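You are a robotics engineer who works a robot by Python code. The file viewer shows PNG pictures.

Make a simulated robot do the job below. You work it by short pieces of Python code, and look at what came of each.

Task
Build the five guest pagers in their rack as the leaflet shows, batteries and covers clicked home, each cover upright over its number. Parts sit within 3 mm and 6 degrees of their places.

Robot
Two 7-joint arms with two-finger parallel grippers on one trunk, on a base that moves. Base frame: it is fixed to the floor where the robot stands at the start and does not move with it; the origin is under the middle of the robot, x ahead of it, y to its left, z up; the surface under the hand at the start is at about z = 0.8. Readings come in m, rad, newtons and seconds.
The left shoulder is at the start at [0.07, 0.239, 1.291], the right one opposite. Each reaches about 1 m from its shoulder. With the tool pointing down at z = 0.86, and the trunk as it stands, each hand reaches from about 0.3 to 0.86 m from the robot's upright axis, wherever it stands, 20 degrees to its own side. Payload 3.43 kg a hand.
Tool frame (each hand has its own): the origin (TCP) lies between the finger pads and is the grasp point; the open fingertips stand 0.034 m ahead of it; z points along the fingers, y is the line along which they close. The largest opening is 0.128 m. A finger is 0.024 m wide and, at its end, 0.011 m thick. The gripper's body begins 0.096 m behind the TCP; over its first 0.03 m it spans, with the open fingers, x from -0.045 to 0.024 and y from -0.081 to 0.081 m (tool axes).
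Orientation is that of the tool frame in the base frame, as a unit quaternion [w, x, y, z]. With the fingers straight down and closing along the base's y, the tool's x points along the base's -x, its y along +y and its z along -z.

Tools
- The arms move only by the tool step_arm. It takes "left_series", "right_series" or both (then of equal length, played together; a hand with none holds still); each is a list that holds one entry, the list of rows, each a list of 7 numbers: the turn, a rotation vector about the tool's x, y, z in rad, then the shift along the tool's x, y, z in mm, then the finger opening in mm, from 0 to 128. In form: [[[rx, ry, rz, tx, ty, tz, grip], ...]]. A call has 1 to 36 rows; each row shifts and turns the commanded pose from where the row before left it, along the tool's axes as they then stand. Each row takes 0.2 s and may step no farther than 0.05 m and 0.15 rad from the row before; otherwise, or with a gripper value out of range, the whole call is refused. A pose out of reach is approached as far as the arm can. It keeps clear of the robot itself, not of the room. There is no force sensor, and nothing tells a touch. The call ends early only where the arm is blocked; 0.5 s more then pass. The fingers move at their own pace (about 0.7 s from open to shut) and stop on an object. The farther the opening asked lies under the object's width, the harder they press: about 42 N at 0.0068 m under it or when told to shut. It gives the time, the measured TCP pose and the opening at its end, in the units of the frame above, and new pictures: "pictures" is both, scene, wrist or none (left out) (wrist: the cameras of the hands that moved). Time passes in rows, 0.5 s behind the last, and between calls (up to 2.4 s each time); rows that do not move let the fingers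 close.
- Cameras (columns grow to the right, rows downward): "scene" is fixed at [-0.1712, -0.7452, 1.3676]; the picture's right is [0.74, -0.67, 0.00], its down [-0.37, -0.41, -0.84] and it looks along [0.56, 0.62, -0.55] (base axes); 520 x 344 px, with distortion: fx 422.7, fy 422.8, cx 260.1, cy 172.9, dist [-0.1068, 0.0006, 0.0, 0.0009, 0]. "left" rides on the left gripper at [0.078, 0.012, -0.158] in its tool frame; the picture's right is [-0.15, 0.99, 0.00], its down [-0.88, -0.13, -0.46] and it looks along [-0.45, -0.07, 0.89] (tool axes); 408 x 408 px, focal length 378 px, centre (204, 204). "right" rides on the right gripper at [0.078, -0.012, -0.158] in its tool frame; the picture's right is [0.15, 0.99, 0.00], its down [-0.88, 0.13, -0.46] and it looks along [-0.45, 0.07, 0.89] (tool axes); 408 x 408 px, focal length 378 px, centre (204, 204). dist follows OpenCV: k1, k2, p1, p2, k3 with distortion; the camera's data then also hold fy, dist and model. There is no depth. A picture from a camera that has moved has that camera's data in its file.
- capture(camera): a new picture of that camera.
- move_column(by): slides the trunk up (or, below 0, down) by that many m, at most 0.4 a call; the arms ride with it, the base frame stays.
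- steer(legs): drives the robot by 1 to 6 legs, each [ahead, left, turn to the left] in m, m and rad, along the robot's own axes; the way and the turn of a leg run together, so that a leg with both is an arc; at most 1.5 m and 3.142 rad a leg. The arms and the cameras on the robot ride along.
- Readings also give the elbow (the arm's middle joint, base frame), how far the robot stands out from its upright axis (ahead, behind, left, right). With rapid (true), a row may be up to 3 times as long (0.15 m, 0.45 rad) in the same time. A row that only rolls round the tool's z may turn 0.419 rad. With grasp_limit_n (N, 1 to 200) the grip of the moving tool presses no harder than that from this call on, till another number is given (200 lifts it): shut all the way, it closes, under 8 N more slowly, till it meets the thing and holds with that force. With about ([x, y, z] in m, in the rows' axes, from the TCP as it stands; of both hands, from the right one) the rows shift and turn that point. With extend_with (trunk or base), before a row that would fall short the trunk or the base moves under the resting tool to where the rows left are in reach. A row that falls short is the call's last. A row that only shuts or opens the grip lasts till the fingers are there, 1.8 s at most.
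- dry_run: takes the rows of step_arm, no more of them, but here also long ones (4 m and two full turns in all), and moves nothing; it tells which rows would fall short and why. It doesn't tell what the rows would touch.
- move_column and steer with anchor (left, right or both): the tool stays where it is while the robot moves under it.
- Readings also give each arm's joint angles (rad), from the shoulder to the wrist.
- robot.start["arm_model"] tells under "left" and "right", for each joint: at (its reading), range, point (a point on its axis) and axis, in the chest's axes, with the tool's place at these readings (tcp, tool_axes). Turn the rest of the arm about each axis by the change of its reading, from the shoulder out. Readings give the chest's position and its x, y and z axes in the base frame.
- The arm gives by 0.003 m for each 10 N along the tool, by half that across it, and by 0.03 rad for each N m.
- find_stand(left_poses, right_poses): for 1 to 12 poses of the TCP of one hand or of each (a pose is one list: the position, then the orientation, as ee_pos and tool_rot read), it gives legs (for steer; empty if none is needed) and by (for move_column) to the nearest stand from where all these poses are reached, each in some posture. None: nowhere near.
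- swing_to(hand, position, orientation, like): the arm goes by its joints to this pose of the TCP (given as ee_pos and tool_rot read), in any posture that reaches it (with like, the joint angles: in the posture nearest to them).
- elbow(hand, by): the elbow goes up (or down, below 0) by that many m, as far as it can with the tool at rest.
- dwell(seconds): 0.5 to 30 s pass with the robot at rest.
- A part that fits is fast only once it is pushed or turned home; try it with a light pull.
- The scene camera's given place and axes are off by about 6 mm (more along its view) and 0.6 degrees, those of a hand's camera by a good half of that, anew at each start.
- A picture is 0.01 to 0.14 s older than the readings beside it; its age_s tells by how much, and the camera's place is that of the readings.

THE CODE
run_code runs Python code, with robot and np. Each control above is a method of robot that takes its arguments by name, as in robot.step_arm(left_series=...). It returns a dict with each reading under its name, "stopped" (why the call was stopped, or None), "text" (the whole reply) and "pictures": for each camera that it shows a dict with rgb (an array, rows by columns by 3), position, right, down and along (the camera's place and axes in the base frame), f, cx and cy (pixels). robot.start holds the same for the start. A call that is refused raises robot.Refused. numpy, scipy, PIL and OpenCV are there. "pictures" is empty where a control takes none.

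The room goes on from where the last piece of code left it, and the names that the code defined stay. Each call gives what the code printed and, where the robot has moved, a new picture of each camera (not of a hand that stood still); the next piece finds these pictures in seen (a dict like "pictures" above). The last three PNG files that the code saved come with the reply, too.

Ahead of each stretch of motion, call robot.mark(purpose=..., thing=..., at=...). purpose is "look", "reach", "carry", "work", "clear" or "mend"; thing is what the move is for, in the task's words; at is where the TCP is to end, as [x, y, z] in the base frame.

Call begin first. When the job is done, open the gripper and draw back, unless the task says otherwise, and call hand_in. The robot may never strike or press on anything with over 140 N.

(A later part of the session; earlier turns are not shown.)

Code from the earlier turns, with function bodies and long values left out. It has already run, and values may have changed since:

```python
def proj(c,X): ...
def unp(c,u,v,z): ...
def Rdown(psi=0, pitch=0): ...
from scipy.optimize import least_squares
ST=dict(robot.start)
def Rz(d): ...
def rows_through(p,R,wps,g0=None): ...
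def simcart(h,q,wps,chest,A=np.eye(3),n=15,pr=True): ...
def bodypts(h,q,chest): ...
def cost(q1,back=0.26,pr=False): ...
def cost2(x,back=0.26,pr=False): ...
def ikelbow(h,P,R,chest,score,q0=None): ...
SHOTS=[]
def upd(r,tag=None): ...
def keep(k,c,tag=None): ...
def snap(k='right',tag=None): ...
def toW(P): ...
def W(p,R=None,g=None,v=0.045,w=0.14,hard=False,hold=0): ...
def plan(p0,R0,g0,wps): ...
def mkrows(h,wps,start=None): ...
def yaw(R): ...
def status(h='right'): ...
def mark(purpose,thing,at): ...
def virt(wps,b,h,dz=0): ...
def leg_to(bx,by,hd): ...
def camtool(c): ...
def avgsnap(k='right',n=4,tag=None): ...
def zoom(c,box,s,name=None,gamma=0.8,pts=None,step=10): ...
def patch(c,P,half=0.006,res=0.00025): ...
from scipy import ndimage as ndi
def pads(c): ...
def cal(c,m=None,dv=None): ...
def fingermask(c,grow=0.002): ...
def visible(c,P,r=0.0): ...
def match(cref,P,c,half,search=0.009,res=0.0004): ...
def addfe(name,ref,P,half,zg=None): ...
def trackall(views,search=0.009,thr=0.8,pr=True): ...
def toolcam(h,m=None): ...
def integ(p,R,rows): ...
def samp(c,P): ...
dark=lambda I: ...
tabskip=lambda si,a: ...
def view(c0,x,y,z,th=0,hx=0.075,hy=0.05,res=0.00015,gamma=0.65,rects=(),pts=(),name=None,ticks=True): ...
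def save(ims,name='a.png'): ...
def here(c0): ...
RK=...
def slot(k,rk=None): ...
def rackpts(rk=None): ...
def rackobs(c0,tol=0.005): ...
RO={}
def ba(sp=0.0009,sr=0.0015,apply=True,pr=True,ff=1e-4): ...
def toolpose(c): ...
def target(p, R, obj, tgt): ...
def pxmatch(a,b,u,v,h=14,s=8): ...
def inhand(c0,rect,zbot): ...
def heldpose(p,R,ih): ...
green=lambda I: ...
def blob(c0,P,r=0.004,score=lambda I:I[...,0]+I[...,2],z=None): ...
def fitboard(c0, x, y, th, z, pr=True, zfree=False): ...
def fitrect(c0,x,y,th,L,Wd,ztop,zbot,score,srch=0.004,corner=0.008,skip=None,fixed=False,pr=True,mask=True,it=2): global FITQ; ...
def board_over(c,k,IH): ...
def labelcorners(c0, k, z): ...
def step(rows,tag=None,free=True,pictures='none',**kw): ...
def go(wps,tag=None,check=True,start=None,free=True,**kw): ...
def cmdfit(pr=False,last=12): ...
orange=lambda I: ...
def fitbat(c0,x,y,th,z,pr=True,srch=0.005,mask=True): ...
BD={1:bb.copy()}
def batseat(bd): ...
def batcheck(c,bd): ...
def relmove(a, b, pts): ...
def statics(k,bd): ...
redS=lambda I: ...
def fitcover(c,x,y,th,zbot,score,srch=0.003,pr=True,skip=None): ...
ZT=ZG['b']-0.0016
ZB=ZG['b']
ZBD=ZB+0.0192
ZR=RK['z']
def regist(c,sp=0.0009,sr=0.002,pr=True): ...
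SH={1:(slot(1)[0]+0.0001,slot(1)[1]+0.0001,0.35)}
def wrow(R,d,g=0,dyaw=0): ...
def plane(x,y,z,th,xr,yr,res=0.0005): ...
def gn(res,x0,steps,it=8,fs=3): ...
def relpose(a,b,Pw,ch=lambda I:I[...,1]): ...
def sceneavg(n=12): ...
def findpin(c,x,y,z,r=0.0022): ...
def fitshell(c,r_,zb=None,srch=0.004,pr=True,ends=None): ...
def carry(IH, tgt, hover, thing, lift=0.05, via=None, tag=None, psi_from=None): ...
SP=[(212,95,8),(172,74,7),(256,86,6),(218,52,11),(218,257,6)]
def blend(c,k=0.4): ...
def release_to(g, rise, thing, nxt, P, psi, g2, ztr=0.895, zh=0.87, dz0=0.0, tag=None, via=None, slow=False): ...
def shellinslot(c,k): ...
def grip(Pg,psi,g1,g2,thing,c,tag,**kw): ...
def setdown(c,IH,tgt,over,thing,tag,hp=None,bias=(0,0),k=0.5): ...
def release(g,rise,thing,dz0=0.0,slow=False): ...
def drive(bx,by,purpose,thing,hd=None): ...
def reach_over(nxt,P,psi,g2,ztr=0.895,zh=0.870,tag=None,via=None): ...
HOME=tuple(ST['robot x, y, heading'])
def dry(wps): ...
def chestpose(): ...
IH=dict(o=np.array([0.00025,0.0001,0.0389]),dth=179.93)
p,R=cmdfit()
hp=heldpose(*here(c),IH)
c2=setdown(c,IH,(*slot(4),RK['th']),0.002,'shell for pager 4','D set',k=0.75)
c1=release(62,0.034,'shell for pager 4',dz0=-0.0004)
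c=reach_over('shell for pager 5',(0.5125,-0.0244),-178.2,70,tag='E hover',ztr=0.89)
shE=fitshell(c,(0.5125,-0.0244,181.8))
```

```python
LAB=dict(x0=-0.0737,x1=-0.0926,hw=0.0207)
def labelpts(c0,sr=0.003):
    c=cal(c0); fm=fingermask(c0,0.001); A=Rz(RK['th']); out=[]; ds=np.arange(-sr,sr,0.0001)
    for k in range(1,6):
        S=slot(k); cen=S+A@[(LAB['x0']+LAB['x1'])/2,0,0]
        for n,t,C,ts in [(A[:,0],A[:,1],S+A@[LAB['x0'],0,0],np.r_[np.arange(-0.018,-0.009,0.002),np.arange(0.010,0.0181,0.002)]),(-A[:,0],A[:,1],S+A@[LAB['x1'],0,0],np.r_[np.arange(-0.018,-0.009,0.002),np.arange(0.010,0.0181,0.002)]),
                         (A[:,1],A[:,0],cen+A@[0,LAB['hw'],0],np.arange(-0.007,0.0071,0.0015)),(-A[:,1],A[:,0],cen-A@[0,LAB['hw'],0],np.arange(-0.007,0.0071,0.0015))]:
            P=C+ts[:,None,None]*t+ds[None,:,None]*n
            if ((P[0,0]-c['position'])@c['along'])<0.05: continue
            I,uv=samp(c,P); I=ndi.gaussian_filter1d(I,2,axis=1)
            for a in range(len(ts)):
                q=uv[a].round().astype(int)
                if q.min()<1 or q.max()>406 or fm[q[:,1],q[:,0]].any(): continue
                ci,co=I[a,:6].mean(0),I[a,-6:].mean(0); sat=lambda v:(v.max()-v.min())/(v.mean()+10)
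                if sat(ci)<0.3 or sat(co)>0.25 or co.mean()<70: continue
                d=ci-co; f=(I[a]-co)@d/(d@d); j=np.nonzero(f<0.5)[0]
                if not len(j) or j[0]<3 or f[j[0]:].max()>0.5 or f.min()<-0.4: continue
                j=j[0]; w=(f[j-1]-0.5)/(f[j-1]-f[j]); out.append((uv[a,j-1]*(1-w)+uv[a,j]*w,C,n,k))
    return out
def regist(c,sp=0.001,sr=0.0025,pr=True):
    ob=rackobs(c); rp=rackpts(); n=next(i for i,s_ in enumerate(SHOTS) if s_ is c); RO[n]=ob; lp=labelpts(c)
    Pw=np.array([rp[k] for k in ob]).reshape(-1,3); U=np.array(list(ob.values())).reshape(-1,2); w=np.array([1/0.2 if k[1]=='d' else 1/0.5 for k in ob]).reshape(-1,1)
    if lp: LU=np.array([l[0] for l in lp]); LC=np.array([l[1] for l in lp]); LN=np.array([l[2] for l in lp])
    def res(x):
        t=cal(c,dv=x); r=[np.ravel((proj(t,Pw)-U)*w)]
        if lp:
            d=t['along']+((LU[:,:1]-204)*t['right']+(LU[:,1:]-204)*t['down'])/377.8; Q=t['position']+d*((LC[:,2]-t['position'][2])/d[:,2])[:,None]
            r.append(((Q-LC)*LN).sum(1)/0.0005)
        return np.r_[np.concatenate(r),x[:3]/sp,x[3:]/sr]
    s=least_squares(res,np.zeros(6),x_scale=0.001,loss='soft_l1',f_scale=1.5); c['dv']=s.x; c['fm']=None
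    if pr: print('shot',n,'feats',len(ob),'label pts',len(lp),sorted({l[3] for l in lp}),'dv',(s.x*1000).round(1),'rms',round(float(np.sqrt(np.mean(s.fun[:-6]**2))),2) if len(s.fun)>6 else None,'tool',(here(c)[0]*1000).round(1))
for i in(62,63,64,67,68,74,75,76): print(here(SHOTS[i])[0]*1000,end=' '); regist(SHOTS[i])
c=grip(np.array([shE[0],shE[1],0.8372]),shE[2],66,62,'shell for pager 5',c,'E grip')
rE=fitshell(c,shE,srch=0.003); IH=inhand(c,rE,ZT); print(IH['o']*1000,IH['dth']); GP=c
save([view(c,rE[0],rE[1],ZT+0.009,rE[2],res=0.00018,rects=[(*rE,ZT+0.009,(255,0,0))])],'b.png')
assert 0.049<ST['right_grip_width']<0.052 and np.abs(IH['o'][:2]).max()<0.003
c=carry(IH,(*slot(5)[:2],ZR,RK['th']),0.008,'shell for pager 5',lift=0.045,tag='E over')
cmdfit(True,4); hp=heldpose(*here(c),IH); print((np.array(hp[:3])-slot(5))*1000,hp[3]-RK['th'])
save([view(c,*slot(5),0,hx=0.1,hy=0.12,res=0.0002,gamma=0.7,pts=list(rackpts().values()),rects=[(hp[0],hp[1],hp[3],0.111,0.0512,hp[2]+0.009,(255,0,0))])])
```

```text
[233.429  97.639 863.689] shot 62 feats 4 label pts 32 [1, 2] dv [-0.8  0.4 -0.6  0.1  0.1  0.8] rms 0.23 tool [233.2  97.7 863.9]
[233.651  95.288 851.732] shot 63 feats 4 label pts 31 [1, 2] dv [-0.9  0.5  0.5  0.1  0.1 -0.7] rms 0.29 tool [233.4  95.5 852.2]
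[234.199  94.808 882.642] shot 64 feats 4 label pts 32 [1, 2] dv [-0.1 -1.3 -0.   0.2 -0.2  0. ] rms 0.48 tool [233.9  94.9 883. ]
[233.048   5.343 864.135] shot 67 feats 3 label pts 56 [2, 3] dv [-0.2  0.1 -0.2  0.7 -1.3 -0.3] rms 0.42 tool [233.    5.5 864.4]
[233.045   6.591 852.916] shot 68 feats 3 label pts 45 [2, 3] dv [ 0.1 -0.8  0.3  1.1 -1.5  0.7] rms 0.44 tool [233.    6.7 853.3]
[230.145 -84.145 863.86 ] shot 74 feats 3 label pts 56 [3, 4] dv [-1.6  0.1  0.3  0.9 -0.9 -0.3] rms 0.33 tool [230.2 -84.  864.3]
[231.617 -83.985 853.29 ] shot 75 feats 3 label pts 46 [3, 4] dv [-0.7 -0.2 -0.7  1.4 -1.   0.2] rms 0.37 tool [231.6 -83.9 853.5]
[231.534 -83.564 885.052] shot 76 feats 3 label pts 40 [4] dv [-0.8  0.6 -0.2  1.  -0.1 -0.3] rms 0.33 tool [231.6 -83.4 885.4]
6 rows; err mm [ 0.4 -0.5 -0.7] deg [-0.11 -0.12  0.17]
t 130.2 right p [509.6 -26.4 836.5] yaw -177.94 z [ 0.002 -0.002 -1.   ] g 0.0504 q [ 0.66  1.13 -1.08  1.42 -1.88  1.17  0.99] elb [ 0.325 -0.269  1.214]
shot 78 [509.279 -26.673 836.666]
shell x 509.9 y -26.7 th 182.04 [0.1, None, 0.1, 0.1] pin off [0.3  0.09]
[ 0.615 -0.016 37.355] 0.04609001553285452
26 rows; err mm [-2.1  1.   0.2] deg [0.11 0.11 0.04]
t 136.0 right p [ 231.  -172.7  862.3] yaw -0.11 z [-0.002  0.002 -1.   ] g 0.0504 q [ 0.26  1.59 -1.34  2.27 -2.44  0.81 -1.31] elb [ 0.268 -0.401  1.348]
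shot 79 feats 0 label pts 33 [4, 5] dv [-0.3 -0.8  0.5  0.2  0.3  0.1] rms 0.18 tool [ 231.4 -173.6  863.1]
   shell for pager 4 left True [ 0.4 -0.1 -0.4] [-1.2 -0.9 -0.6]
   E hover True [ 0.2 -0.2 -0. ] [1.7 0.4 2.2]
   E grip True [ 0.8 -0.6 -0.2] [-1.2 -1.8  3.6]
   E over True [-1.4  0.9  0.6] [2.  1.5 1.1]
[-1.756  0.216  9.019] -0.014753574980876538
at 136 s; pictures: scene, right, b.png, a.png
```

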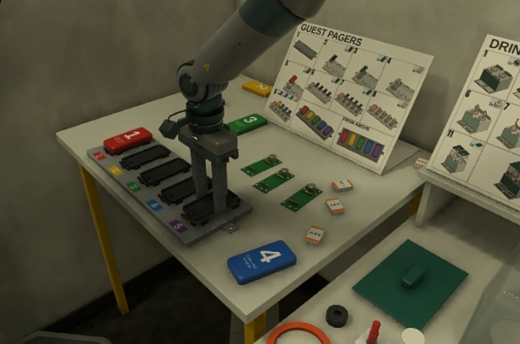

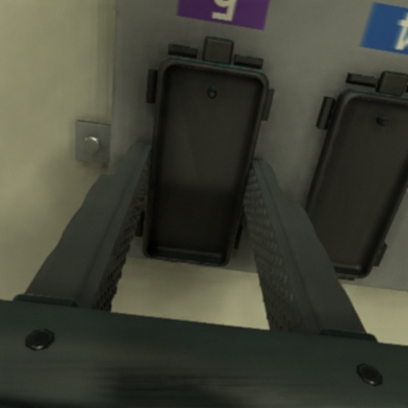

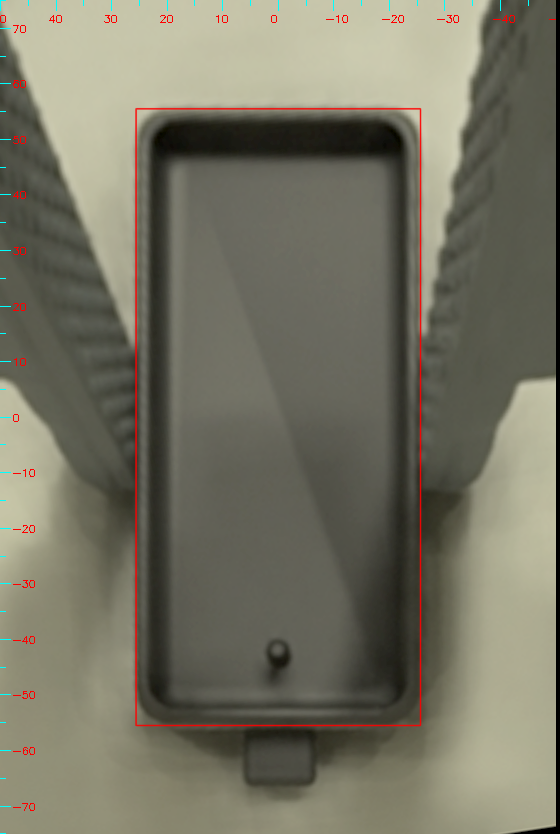

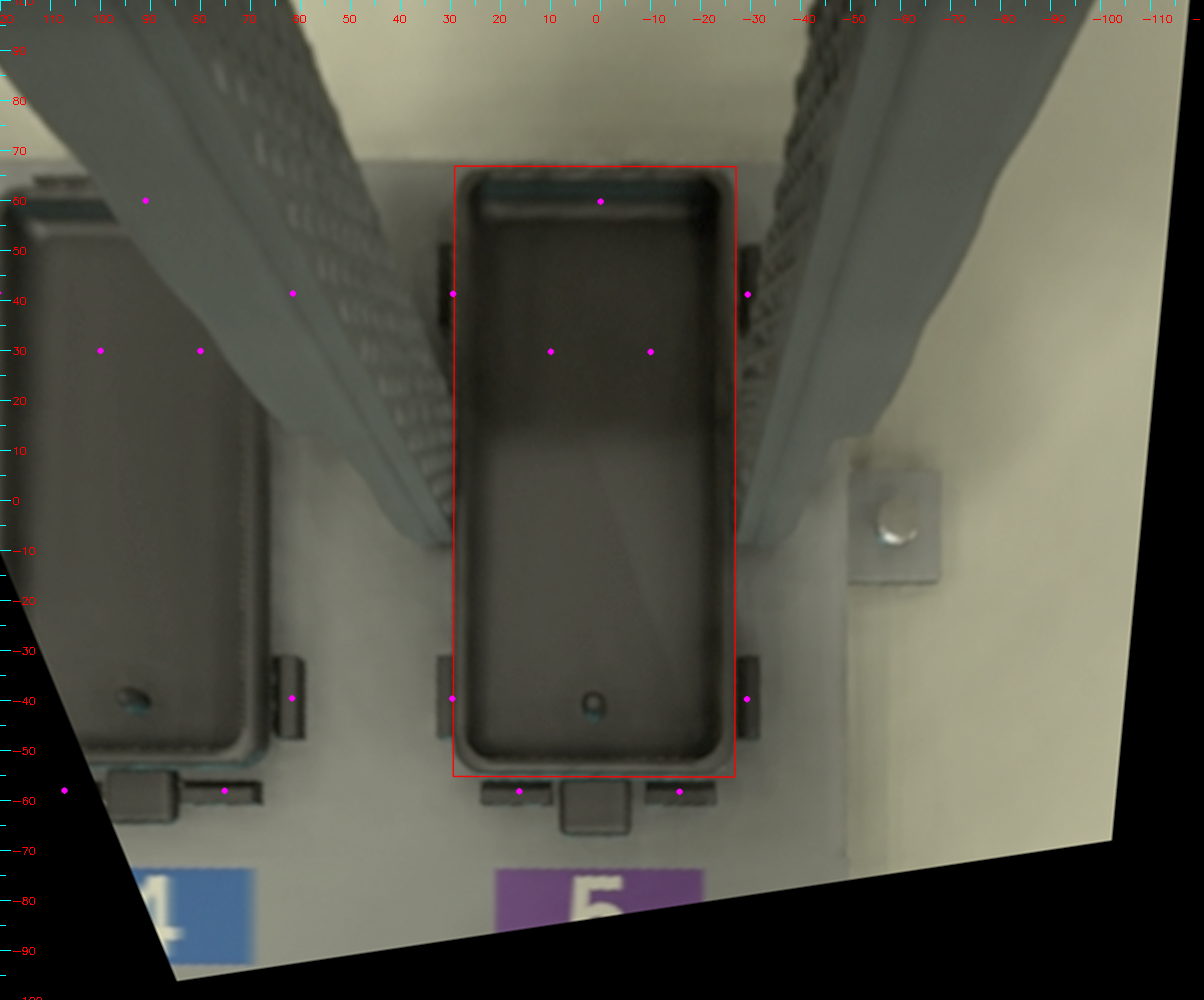

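```python
c2=setdown(c,IH,(*slot(5),RK['th']),0.002,'shell for pager 5','E set',k=0.65)
print([pxmatch(c,c2,*a) for a in SP])
save([view(c2,*slot(5),0,hx=0.08,hy=0.06,res=0.00018)])
BDS={}
for nme,i,x,y,th in(('b2',1,0.437,-0.104,-2.5),('b3',5,0.415,-0.172,1.5),('b4',5,0.415,-0.26,4),('b5',2,0.621,0.3706,1.9)):
    BDS[nme]=fitrect(SHOTS[i],x,y,th,0.100,0.0415,ZB,ZB-0.0015,green,srch=0.006,corner=0.003,it=3)
```

```text
seen off [-1.76  0.22 11.02] move [  1.31  -0.27 -10.68] 0.01
4 rows; err mm [-0.4 -0.5  1.4] deg [ 0.23 -0.    0.04]
t 137.0 right p [ 232.8 -174.3  853.5] yaw -0.11 z [ 0.     0.004 -1.   ] g 0.0504 q [ 0.25  1.57 -1.35  2.25 -2.45  0.8  -1.31] elb [ 0.268 -0.397  1.34 ]
shot 80 feats 0 label pts 31 [4, 5] dv [-0.7 -0.7 -0.4 -0.3 -0.  -0. ] rms 0.1 tool [ 233.  -174.8  853.3]
now off [-0.13 -0.88 -0.79] -0.02 cmd z below reading 2.0
[array([0.  , 0.05, 0.99]), array([0.02, 0.08, 0.99]), array([-0.09, -0.03,  1.  ]), array([ 0.03, -0.15,  0.98]), array([0.01, 0.04, 0.99])]
rect x 437.8 y -103.4 th -2.49 L 99.0 W 39.8 n [34 34 94 94] med res [0.28, 0.1, 0.1, 0.1]
rect x 415.7 y -171.4 th 1.98 L 97.9 W 38.2 n [31 33 92 92] med res [0.68, 0.33, 0.39, 0.35]
rect x 415.3 y -259.5 th 5.21 L 97.9 W 38.4 n [29 33 92 92] med res [0.25, 0.21, 0.32, 0.36]
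rect x 621.1 y 370.8 th 1.90 L 100.2 W 41.4 n [36 36 95 95] med res [0.21, 0.1, 0.1, 0.1]
at 137 s; pictures: scene, right, a.png
```

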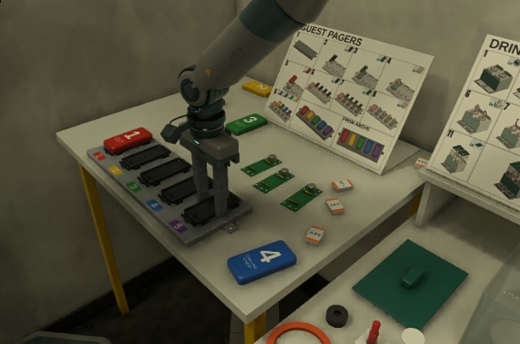

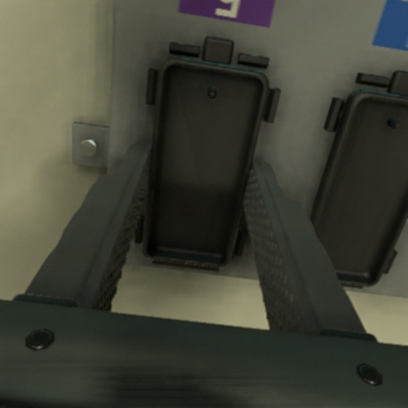

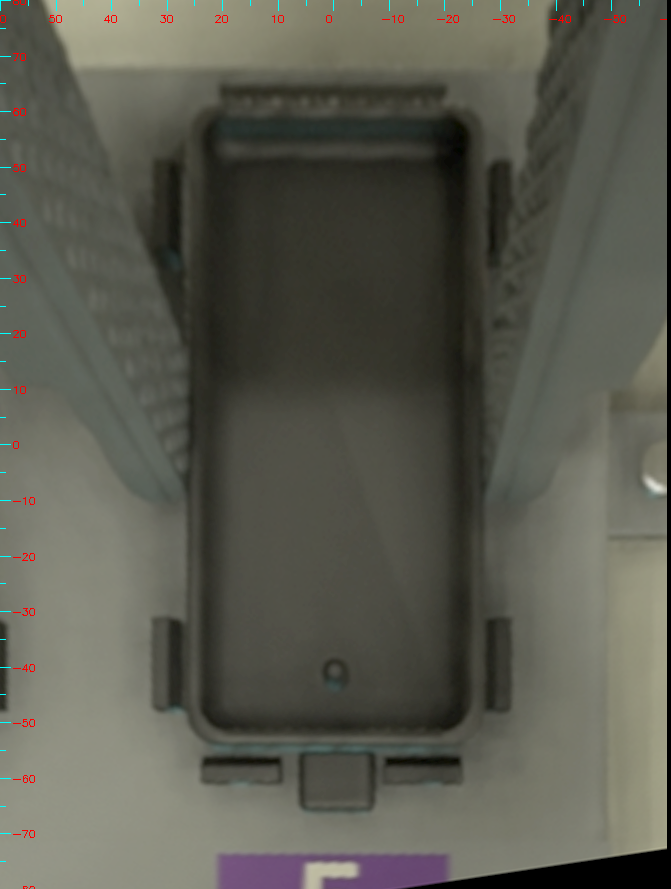

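```python
c1=release(62,0.034,'shell for pager 5',dz0=0.0012); SH[5]=shellinslot(c1,5)
def buzz(b,d=0.035): return np.array([b[0],b[1],0])+Rz(b[2])@[d,0,0]
b=BDS['b4']
c=reach_over('board for pager 5',buzz(b),b[2],38,tag='b4 hover',ztr=0.888,zh=0.868)
def measboard(c,b):
    r=fitrect(c,*b[:3],0.100,0.0415,ZB,ZB-0.0015,green,srch=0.004,corner=0.003,it=3); r,sp=fitboard(c,*r[:3],ZB); return r
b=measboard(c,b)
save([view(c1,*slot(5),0,hx=0.08,hy=0.05,res=0.00018),view(c,b[0],b[1],ZB,b[2],hx=0.07,hy=0.04,res=0.00018,rects=[(*b,ZB,(255,0,0))])])
```

```text
4 rows; err mm [-1.2 -0.6  0.1] deg [ 0.08 -0.08  0.06]
t 138.5 right p [ 232.8 -174.3  886.8] yaw -0.11 z [ 0.002 -0.    -1.   ] g 0.0623 q [ 0.27  1.64 -1.32  2.33 -2.41  0.83 -1.32] elb [ 0.265 -0.403  1.369]
shot 81 feats 0 label pts 34 [4, 5] dv [-1.2 -0.3 -0.1 -0.   0.4  0.2] rms 0.14 tool [ 231.8 -174.1  886.7]
slot 5 shell off x 0.10 y -0.78 (pin y -0.78) th -0.06
7 rows; err mm [-0.1 -1.4  0.1] deg [0.   0.   0.06]
t 140.4 right p [ 450.  -257.7  868.1] yaw 5.27 z [ 0.  0. -1.] g 0.0383 q [ 0.37  1.61 -1.21  1.63 -1.59  0.73 -2.42] elb [ 0.271 -0.397  1.355]
shot 82
rect x 415.9 y -259.0 th 4.95 L 100.0 W 41.5 n [36  0 79 78] med res [0.2, None, 0.1, 0.1]
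board x 415.8 y -259.0 th 4.97 W 41.48 padspace 32.42 paddy 0.07
at 140 s; pictures: scene, right, a.png
```

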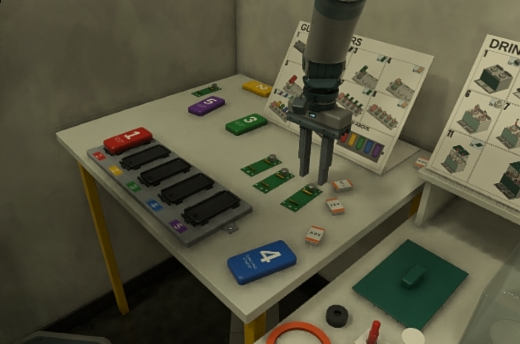

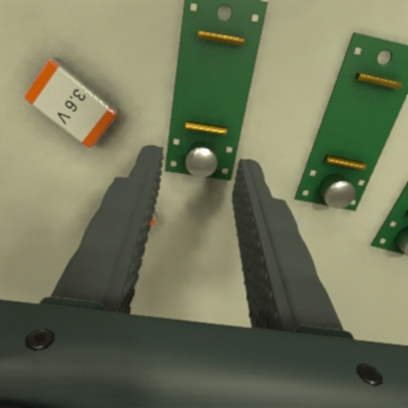

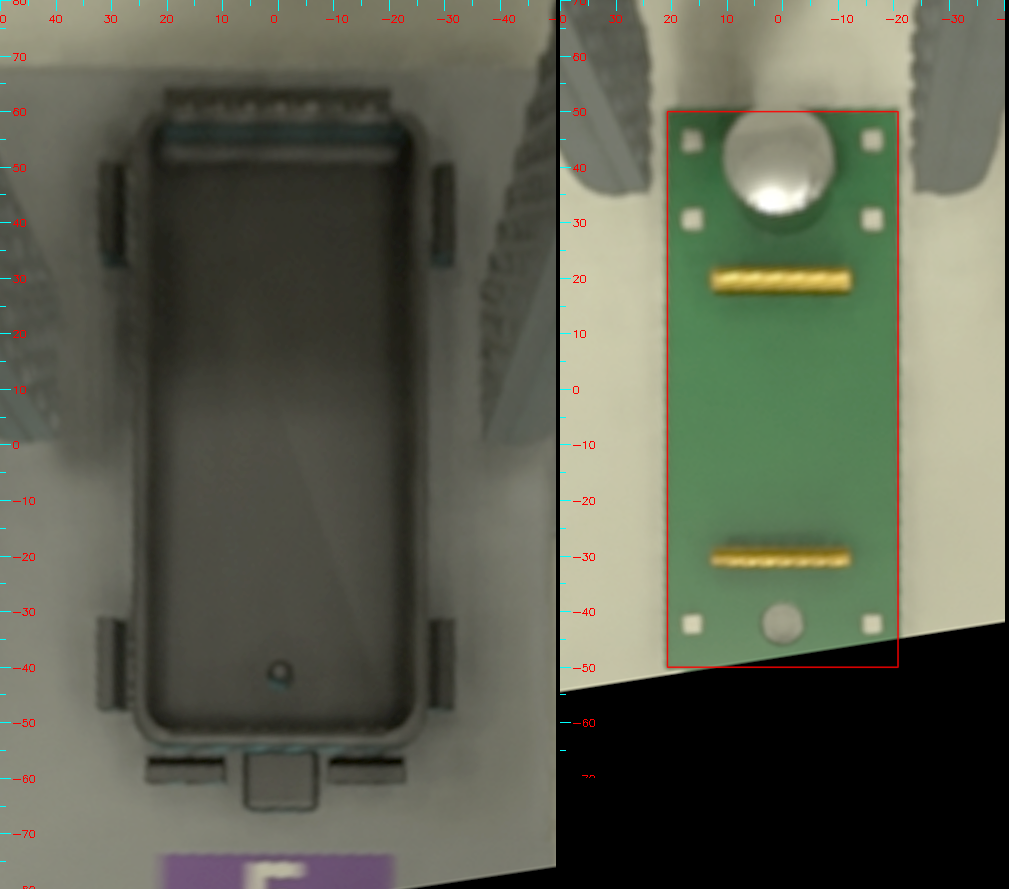

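```python
def board_pick(c,b,k):
    Pg=buzz(b); Pg[2]=ZB+0.0385
    c=grip(Pg,b[2],32,26,'board for pager %d'%k,c,'bd grip')
    bb,sp=fitboard(c,*b[:3],ZB); t=cal(c); z=t['position'][2]-(t['position'][2]-ZB)*0.03238/sp; z=0.5*(z+ZB)
    bb,sp=fitboard(c,*bb[:3],z); IH=inhand(c,bb,z); print('in hand',IH['o']*1000,IH['dth'])
    assert 0.015<ST['right_grip_width']<0.019 and abs(IH['o'][0]-0.035)<0.003 and abs(IH['dth'])<2
    return c,IH
def board_over(c,k,IH,show=True):
    p,R=here(c); hp=heldpose(p,R,IH); S=slot(k)
    bb,sp=fitboard(c,hp[0],hp[1],hp[3],hp[2])
    hole=np.array([bb[0],bb[1],hp[2]])+Rz(bb[2])@[-0.042,0,0]
    t=cal(c); hp_=unp(t,*proj(t,hole),ZR+0.008); pin=findpin(c,hp_[0],hp_[1],ZR+0.008,r=0.0027)
    sh=fitrect(c,pin[0]+0.042,pin[1],SH[k][2],0.111,0.0512,ZR+0.008,ZR+0.002,dark,srch=0.0015,skip=lambda si,a:si<2 or abs(a)>0.028,pr=True)
    print('pin-hole',((pin-hole)[:2]*1000).round(2),'dth %.2f'%(sh[2]-bb[2]),'pin-slot',((pin-S)[:2]*1000).round(2))
    if show: save([view(c,S[0],S[1],ZR+0.008,0,hx=0.065,hy=0.04,res=0.00013,pts=[pin])])
    return (bb[0],bb[1],hp[2],bb[2]),(*(pin+Rz(sh[2])@[0.042,0,0])[:2],ZBD,sh[2])
GP,IH=board_pick(c,b,5)
c=carry(IH,(SH[5][0],SH[5][1],ZBD,SH[5][2]),0.0125,'board for pager 5',lift=0.04,tag='b4 over')
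hp,tg=board_over(c,5,IH)
```

```text
6 rows; err mm [-0.9  1.2 -0.2] deg [0.11 0.12 0.07]
t 142.9 right p [ 449.7 -254.8  839.2] yaw 5.04 z [-0.002  0.002 -1.   ] g 0.0166 q [ 0.35  1.55 -1.21  1.58 -1.61  0.71 -2.42] elb [ 0.276 -0.388  1.332]
shot 83 [ 450.24  -254.768  839.214]
board x 414.8 y -258.2 th 5.62 W 41.70 padspace 32.50 paddy 0.03
board x 414.8 y -258.2 th 5.61 W 41.62 padspace 32.43 paddy 0.02
in hand [35.474 -0.47  38.016] 0.6118023382070135
9 rows; err mm [ 1.  -2.1  0.4] deg [-0.   -0.23  0.21]
t 145.9 right p [ 269.1 -176.6  871. ] yaw -0.57 z [ 0.004 -0.    -1.   ] g 0.0166 q [ 0.28  1.62 -1.28  2.22 -2.29  0.8  -1.44] elb [ 0.265 -0.401  1.358]
shot 84 feats 0 label pts 0 [] dv [0. 0. 0. 0. 0. 0.] rms None tool [ 269.1 -175.4  871.8]
board x 233.8 y -175.4 th 0.06 W 44.21 padspace 32.39 paddy 0.15
rect x 233.2 y -175.5 th -0.06 L 111.0 W 51.1 n [ 0  0 54 56] med res [None, None, 0.0, 0.0]
pin-hole [-0.6 -0. ] dth -0.12 pin-slot [-41.32  -1.69]
at 146 s; pictures: scene, right, a.png
```

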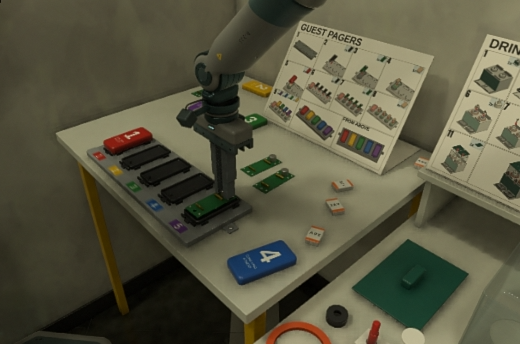

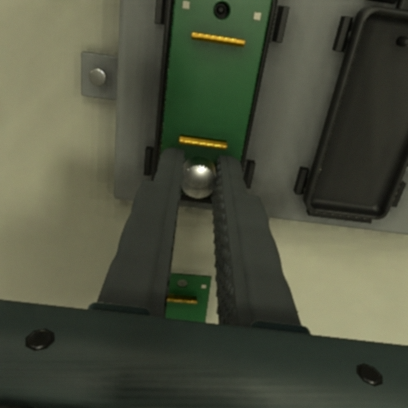

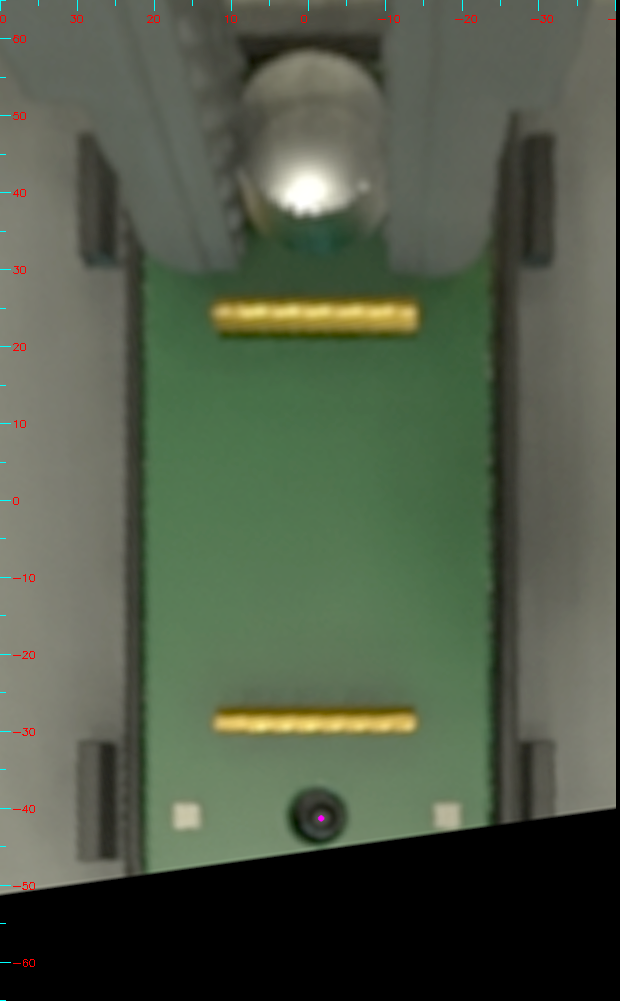

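```python
BP=[(257,17,7,4),(220,42,12,4),(203,146,12,4)]
def board_set(c,k,IH,hp,tg):
    c2=setdown(c,IH,tg,0.001,'board for pager %d'%k,'bd set',hp=hp,k=0.6)
    print('slip',[pxmatch(c,c2,*a) for a in BP])
    board_over(c2,k,IH,False); save([view(c2,*slot(k)[:2],ZBD,0,hx=0.065,hy=0.04,res=0.00013)]); return c2
c2=board_set(c,5,IH,hp,tg)
```

```text
seen off [ 0.6   0.17 14.58] move [ -0.25  -0.4  -14.1 ] -0.12
5 rows; err mm [-0.5  0.8  1.7] deg [0.   0.11 0.14]
t 147.4 right p [ 268.  -174.8  859. ] yaw -0.69 z [-0.002  0.    -1.   ] g 0.0166 q [ 0.27  1.6  -1.29  2.19 -2.3   0.79 -1.44] elb [ 0.27  -0.395  1.346]
shot 85 feats 0 label pts 0 [] dv [0. 0. 0. 0. 0. 0.] rms None tool [ 268.5 -174.7  859.3]
now off [-0.27  0.68  1.2 ] -0.06 cmd z below reading 2.5
slip [array([-0.06, -0.01,  1.  ]), array([ 0.04, -0.  ,  1.  ]), array([0.01, 0.  , 1.  ])]
board x 232.9 y -174.8 th -0.03 W 43.90 padspace 32.41 paddy 0.08
rect x 233.1 y -174.3 th -0.09 L 111.0 W 51.4 n [ 0  0 52 51] med res [None, None, 0.02, 0.01]
pin-hole [0.12 0.65] dth -0.06 pin-slot [-41.46  -0.38]
at 147 s; pictures: scene, right, a.png
```

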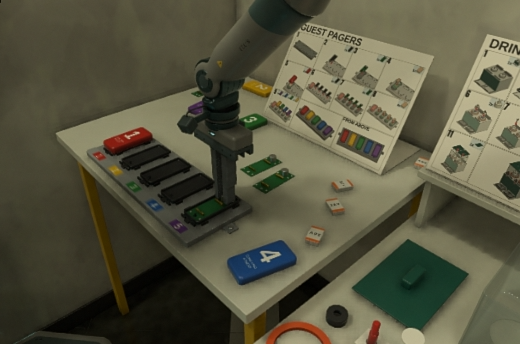

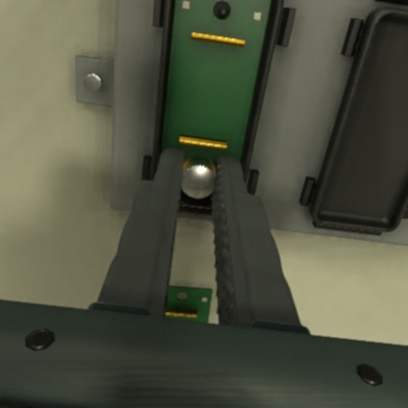

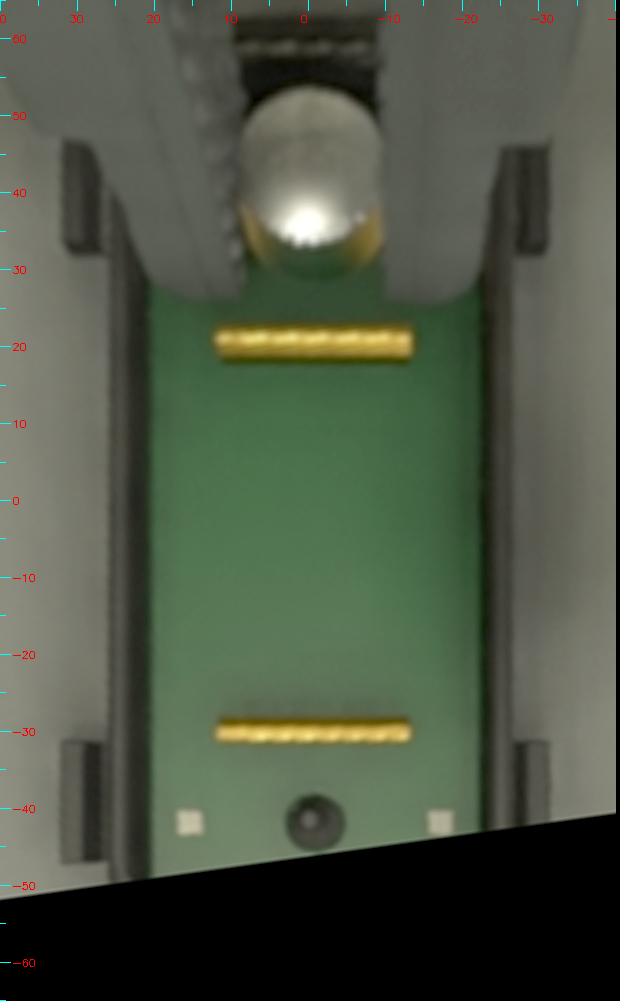

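```python
def boardinshell(c,k):
    S=slot(k); bb,sp=fitboard(c,SH[k][0],SH[k][1],SH[k][2],ZBD,pr=False); t=cal(c); z=t['position'][2]-(t['position'][2]-ZBD)*0.03238/sp
    far=[blob(c,np.array([bb[0],bb[1],ZBD])+Rz(bb[2])@[0.0305,sy*0.0162,0],0.0036)[0] for sy in(1,-1)]; df=(Rz(-bb[2])@((far[0]+far[1])/2-[bb[0],bb[1],ZBD]))[:2]*1000
    hole=np.array([bb[0],bb[1],ZBD])+Rz(bb[2])@[-0.042,0,0]; hp_=unp(t,*proj(t,hole),ZR+0.008); pin=findpin(c,hp_[0],hp_[1],ZR+0.008,r=0.0024)
    print('slot',k,'board off',((bb[:2]-S[:2])*1000).round(2),'th %.2f z %.1f'%(bb[2],z*1e3),'far pads (30.5 if flat)',df.round(2),'pin-hole',((pin-hole)[:2]*1000).round(2)); BD[k]=bb
    return view(c,S[0],S[1],ZBD,0,hx=0.07,hy=0.04,res=0.00016)
def next_board(kdone,k,b):
    c1=release(21.5,0.030,'board for pager %d'%kdone,dz0=0.002,slow=True); im=boardinshell(c1,kdone)
    c=reach_over('board for pager %d'%k,buzz(b),b[2],38,tag='bd hover',ztr=0.888,zh=0.868); b=measboard(c,b)
    save([im,view(c,b[0],b[1],ZB,b[2],hx=0.07,hy=0.04,res=0.00016,rects=[(*b,ZB,(255,0,0))])],'b.png'); return c,b
c,b=next_board(5,4,BDS['b3'])
```

```text
7 rows; err mm [0.5 0.5 0.2] deg [-0.05  0.09  0.04]
t 149.4 right p [ 268.3 -174.8  888.7] yaw -0.80 z [-0.004 -0.002 -1.   ] g 0.036 q [ 0.29  1.66 -1.26  2.25 -2.25  0.8  -1.46] elb [ 0.263 -0.403  1.377]
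shot 86 feats 0 label pts 0 [] dv [0. 0. 0. 0. 0. 0.] rms None tool [ 268.9 -174.5  889. ]
slot 5 board off [ 0.87 -0.75] th -0.05 z 820.3 far pads (30.5 if flat) [30.59  0.01] pin-hole [0.23 0.43]
6 rows; err mm [ 0.3  0.8 -0.5] deg [-0.23 -0.    0.31]
t 151.3 right p [ 450.9 -169.4  867.5] yaw 2.29 z [ 0.    -0.004 -1.   ] g 0.0382 q [ 0.44  1.48 -1.12  1.69 -1.77  0.92 -2.15] elb [ 0.284 -0.377  1.315]
shot 87
rect x 416.0 y -171.9 th 1.93 L 100.0 W 41.3 n [36  0 95 75] med res [0.1, None, 0.09, 0.1]
board x 416.2 y -171.8 th 1.93 W 41.27 padspace 32.29 paddy -0.00
at 151 s; pictures: scene, right, b.png
```

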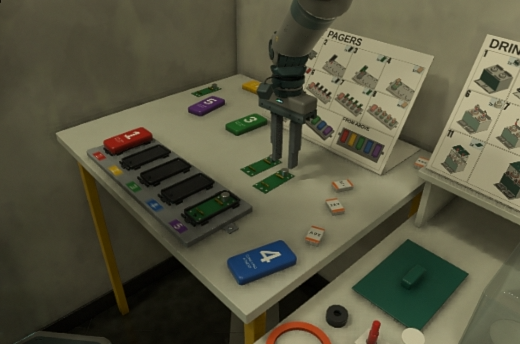

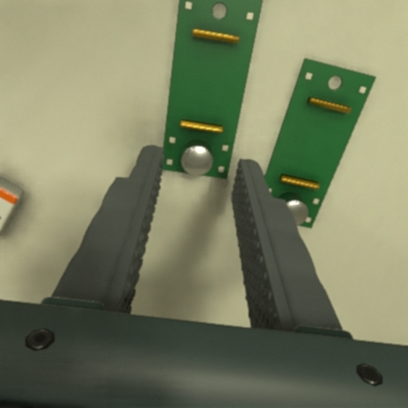

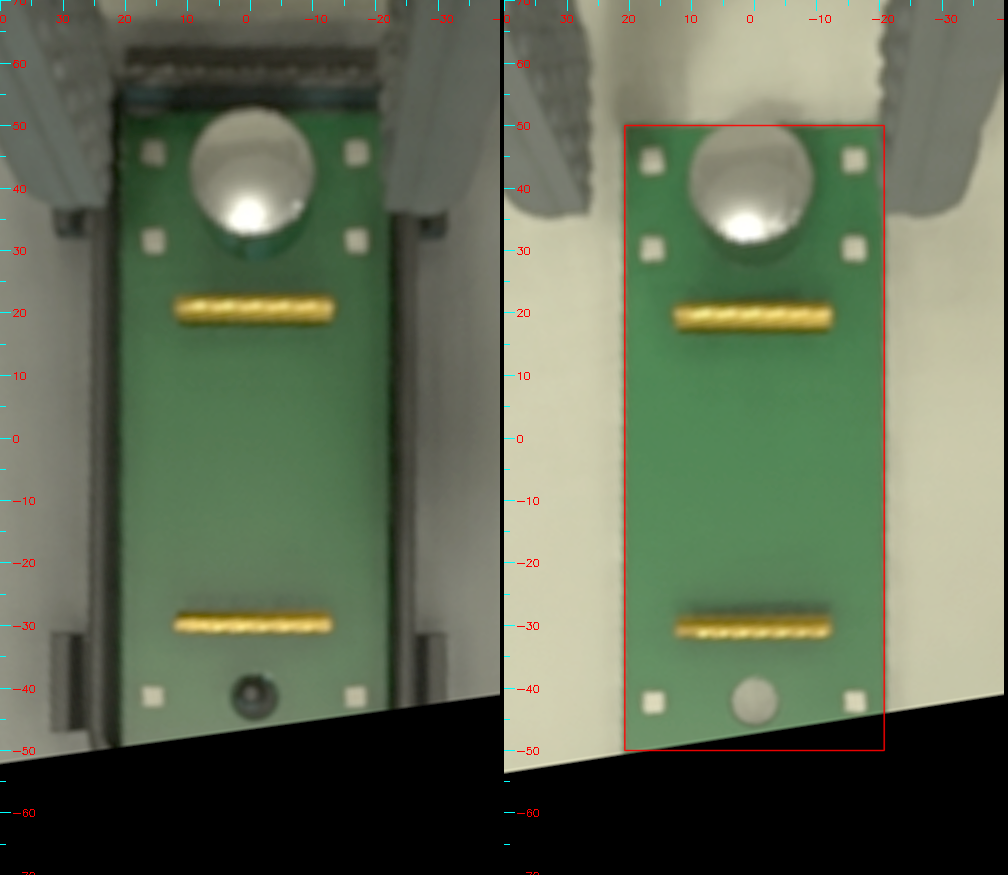

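```python
GP,IH=board_pick(c,b,4)
c=carry(IH,(SH[4][0],SH[4][1],ZBD,SH[4][2]),0.0125,'board for pager 4',lift=0.04,tag='b3 over')
hp,tg=board_over(c,4,IH)
```

```text
6 rows; err mm [ 0.3  0.1 -0.5] deg [ 0.11  0.23 -0.1 ]
t 153.9 right p [ 451.5 -170.6  838.9] yaw 1.83 z [-0.004  0.002 -1.   ] g 0.0166 q [ 0.42  1.43 -1.14  1.62 -1.78  0.88 -2.17] elb [ 0.287 -0.367  1.299]
shot 88 [ 451.8   -170.025  839.366]
board x 415.5 y -171.1 th 1.74 W 41.66 padspace 32.43 paddy 0.07
board x 415.5 y -171.1 th 1.75 W 41.63 padspace 32.40 paddy 0.07
in hand [36.173 -0.06  38.462] -0.035045830740017436
9 rows; err mm [ 0.3 -1.3  1.5] deg [0.11 0.23 0.18]
t 156.2 right p [268.8 -85.4 872.6] yaw 0.11 z [-0.004  0.002 -1.   ] g 0.0166 q [ 0.34  1.42 -1.15  2.22 -2.24  1.06 -1.43] elb [ 0.281 -0.371  1.291]
shot 89 feats 0 label pts 0 [] dv [0. 0. 0. 0. 0. 0.] rms None tool [269.2 -85.  872.4]
board x 232.9 y -84.8 th 0.10 W 44.07 padspace 32.42 paddy -0.16
rect x 234.1 y -83.5 th -0.11 L 111.0 W 51.1 n [ 0  0 55 52] med res [None, None, 0.0, 0.0]
pin-hole [1.28 1.39] dth -0.21 pin-slot [-40.56   0.26]
at 156 s; pictures: scene, right, a.png
```

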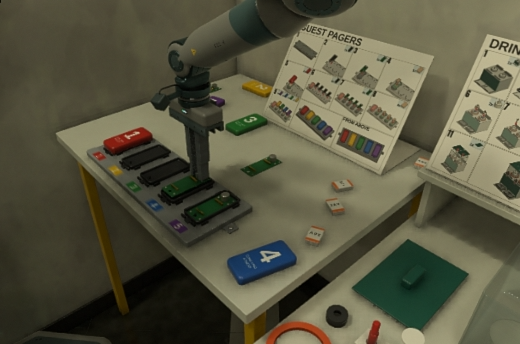

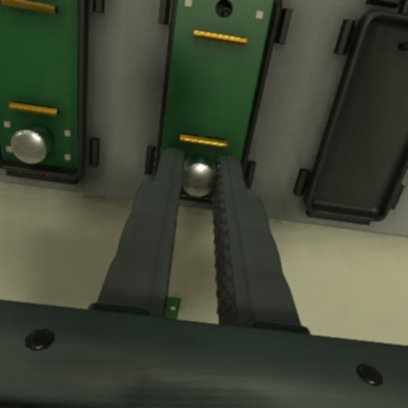

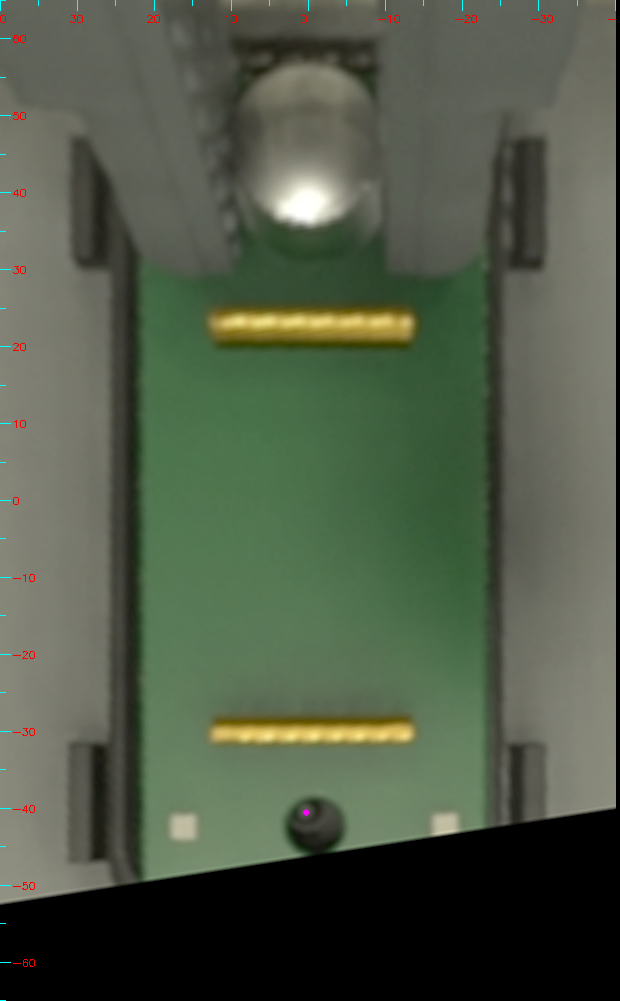

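```python
c2=board_set(c,4,IH,hp,tg)
```

```text
seen off [-1.28 -1.11 14.92] move [  1.58   0.82 -14.5 ] -0.21
5 rows; err mm [0.7 0.1 1.6] deg [-0.11 -0.11 -0.27]
t 157.6 right p [271.2 -83.8 859. ] yaw -0.34 z [ 0.002 -0.002 -1.   ] g 0.0166 q [ 0.43  1.41 -1.25  2.2  -2.26  1.05 -1.41] elb [ 0.288 -0.363  1.28 ]
shot 90 feats 0 label pts 0 [] dv [0. 0. 0. 0. 0. 0.] rms None tool [271.7 -83.7 859. ]
now off [ 1.45 -0.09  0.31] -0.26 cmd z below reading 2.1
slip [array([-0.12,  0.  ,  1.  ]), array([ 0.01, -0.  ,  1.  ]), array([-0.1 ,  0.02,  1.  ])]
board x 235.6 y -83.5 th -0.22 W 43.93 padspace 32.36 paddy -0.00
rect x 234.6 y -83.6 th -0.06 L 111.0 W 51.2 n [ 0  0 54 53] med res [None, None, 0.01, 0.0]
pin-hole [-0.97 -0.2 ] dth 0.16 pin-slot [-40.12   0.12]
at 158 s; pictures: scene, right, a.png
```

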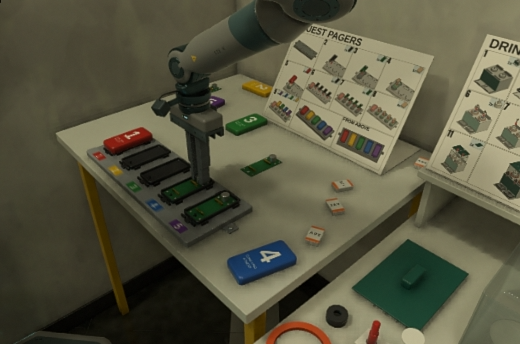

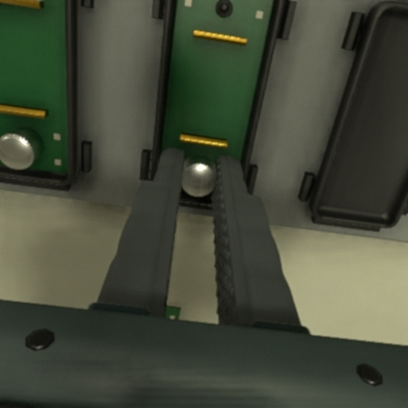

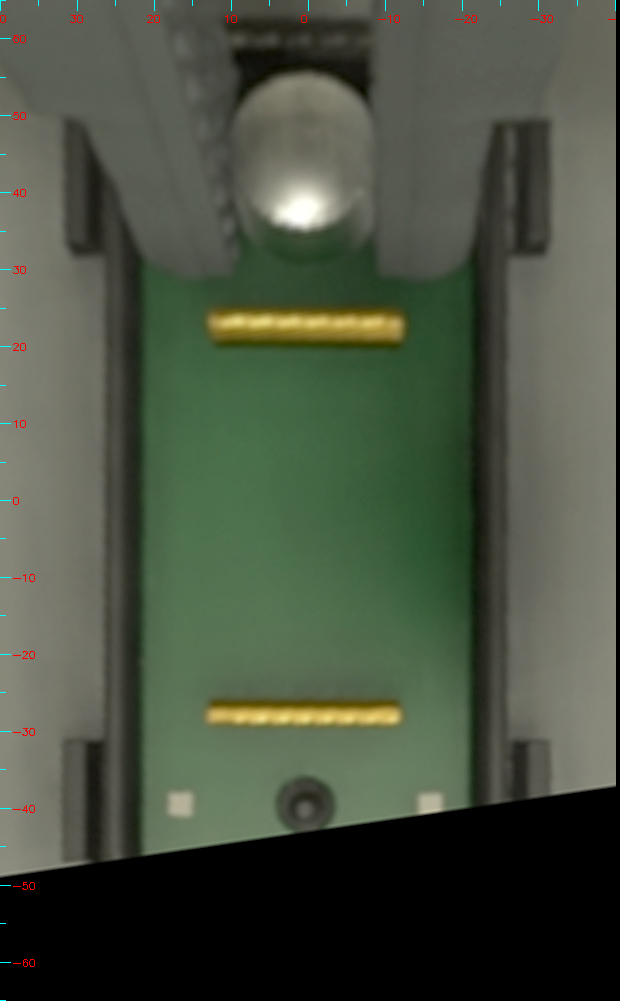

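```python
SH[4]=(slot(4)[0]+0.0015,SH[4][1],SH[4][2])
c,b=next_board(4,3,BDS['b2'])
```

```text
7 rows; err mm [ 0.1  0.1 -1.1] deg [ 0.09  0.1  -0.17]
t 159.6 right p [270.  -83.3 887.8] yaw -0.34 z [ 0.  0. -1.] g 0.0363 q [ 0.45  1.46 -1.23  2.26 -2.21  1.08 -1.41] elb [ 0.287 -0.372  1.301]
shot 91 feats 0 label pts 0 [] dv [0. 0. 0. 0. 0. 0.] rms None tool [270.3 -83.2 888.3]
slot 4 board off [2.01 0.96] th -0.26 z 820.1 far pads (30.5 if flat) [30.62 -0.02] pin-hole [-0.89 -0.2 ]
7 rows; err mm [-0.8 -0.3 -0.3] deg [ 0.11 -0.12 -0.14]
t 161.6 right p [ 471.9 -105.2  867.7] yaw -2.64 z [ 0.002  0.002 -1.   ] g 0.0374 q [ 0.57  1.36 -1.11  1.64 -1.82  1.06 -2.03] elb [ 0.302 -0.343  1.276]
shot 92
rect x 437.6 y -104.1 th -2.57 L 100.0 W 41.3 n [36  0 95 74] med res [0.11, None, 0.0, 0.1]
board x 437.8 y -104.1 th -2.58 W 41.25 padspace 32.30 paddy 0.04
at 162 s; pictures: scene, right, b.png
```

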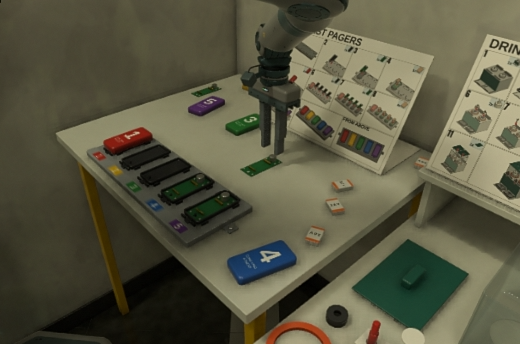

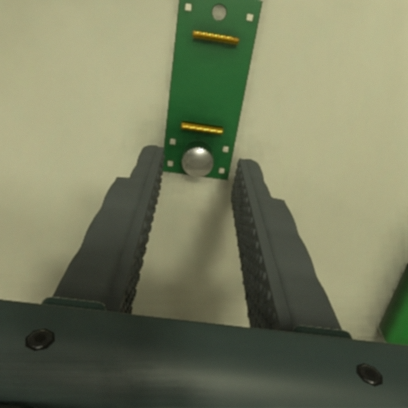

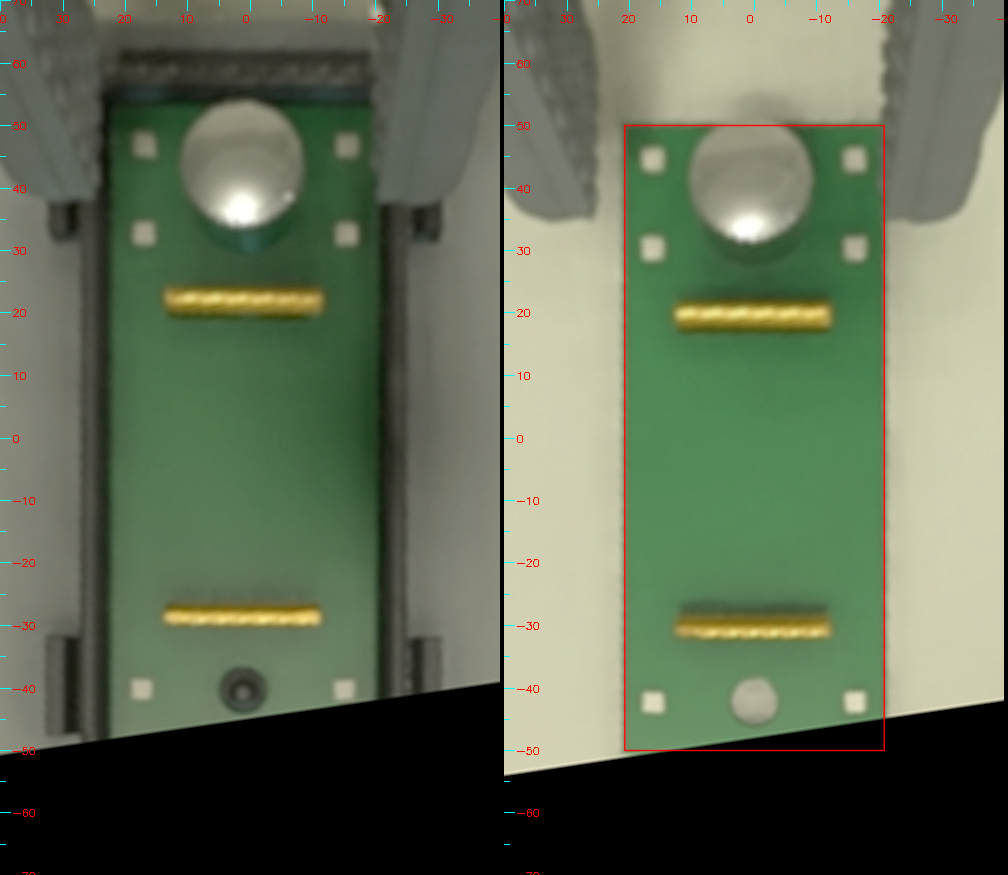

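```python
SH[3]=(slot(3)[0]+0.0005,SH[3][1],SH[3][2])
GP,IH=board_pick(c,b,3)
c=carry(IH,(SH[3][0],SH[3][1],ZBD,SH[3][2]),0.0125,'board for pager 3',lift=0.04,tag='b2 over')
hp,tg=board_over(c,3,IH)
```

```text
6 rows; err mm [0.1 1.9 0.8] deg [-0.11  0.12  0.17]
t 163.9 right p [ 472.9 -103.8  840.2] yaw -2.41 z [-0.002 -0.002 -1.   ] g 0.0166 q [ 0.55  1.31 -1.12  1.58 -1.83  1.03 -2.05] elb [ 0.305 -0.336  1.257]
shot 93 [ 472.997 -103.983  840.365]
board x 438.0 y -102.6 th -2.35 W 41.68 padspace 32.51 paddy 0.09
board x 438.0 y -102.6 th -2.34 W 41.59 padspace 32.46 paddy 0.08
in hand [34.968 -0.096 39.158] 0.11911891430429478
9 rows; err mm [ 0.7 -0.8  1.8] deg [ 0.11 -0.23 -0.15]
t 166.2 right p [269.    5.6 873.6] yaw -0.57 z [ 0.004  0.002 -1.   ] g 0.0166 q [ 0.54  1.22 -1.19  2.2  -2.21  1.28 -1.36] elb [ 0.305 -0.313  1.224]
shot 94 feats 0 label pts 0 [] dv [0. 0. 0. 0. 0. 0.] rms None tool [269.1   5.5 873.4]
board x 234.3 y 6.1 th -0.41 W 44.32 padspace 32.43 paddy -0.06
rect x 234.2 y 7.0 th -0.30 L 111.0 W 51.1 n [ 0  0 55 53] med res [None, None, 0.0, 0.0]
pin-hole [-0.09  0.88] dth 0.11 pin-slot [-40.71   0.94]
at 166 s; pictures: scene, right, a.png
```

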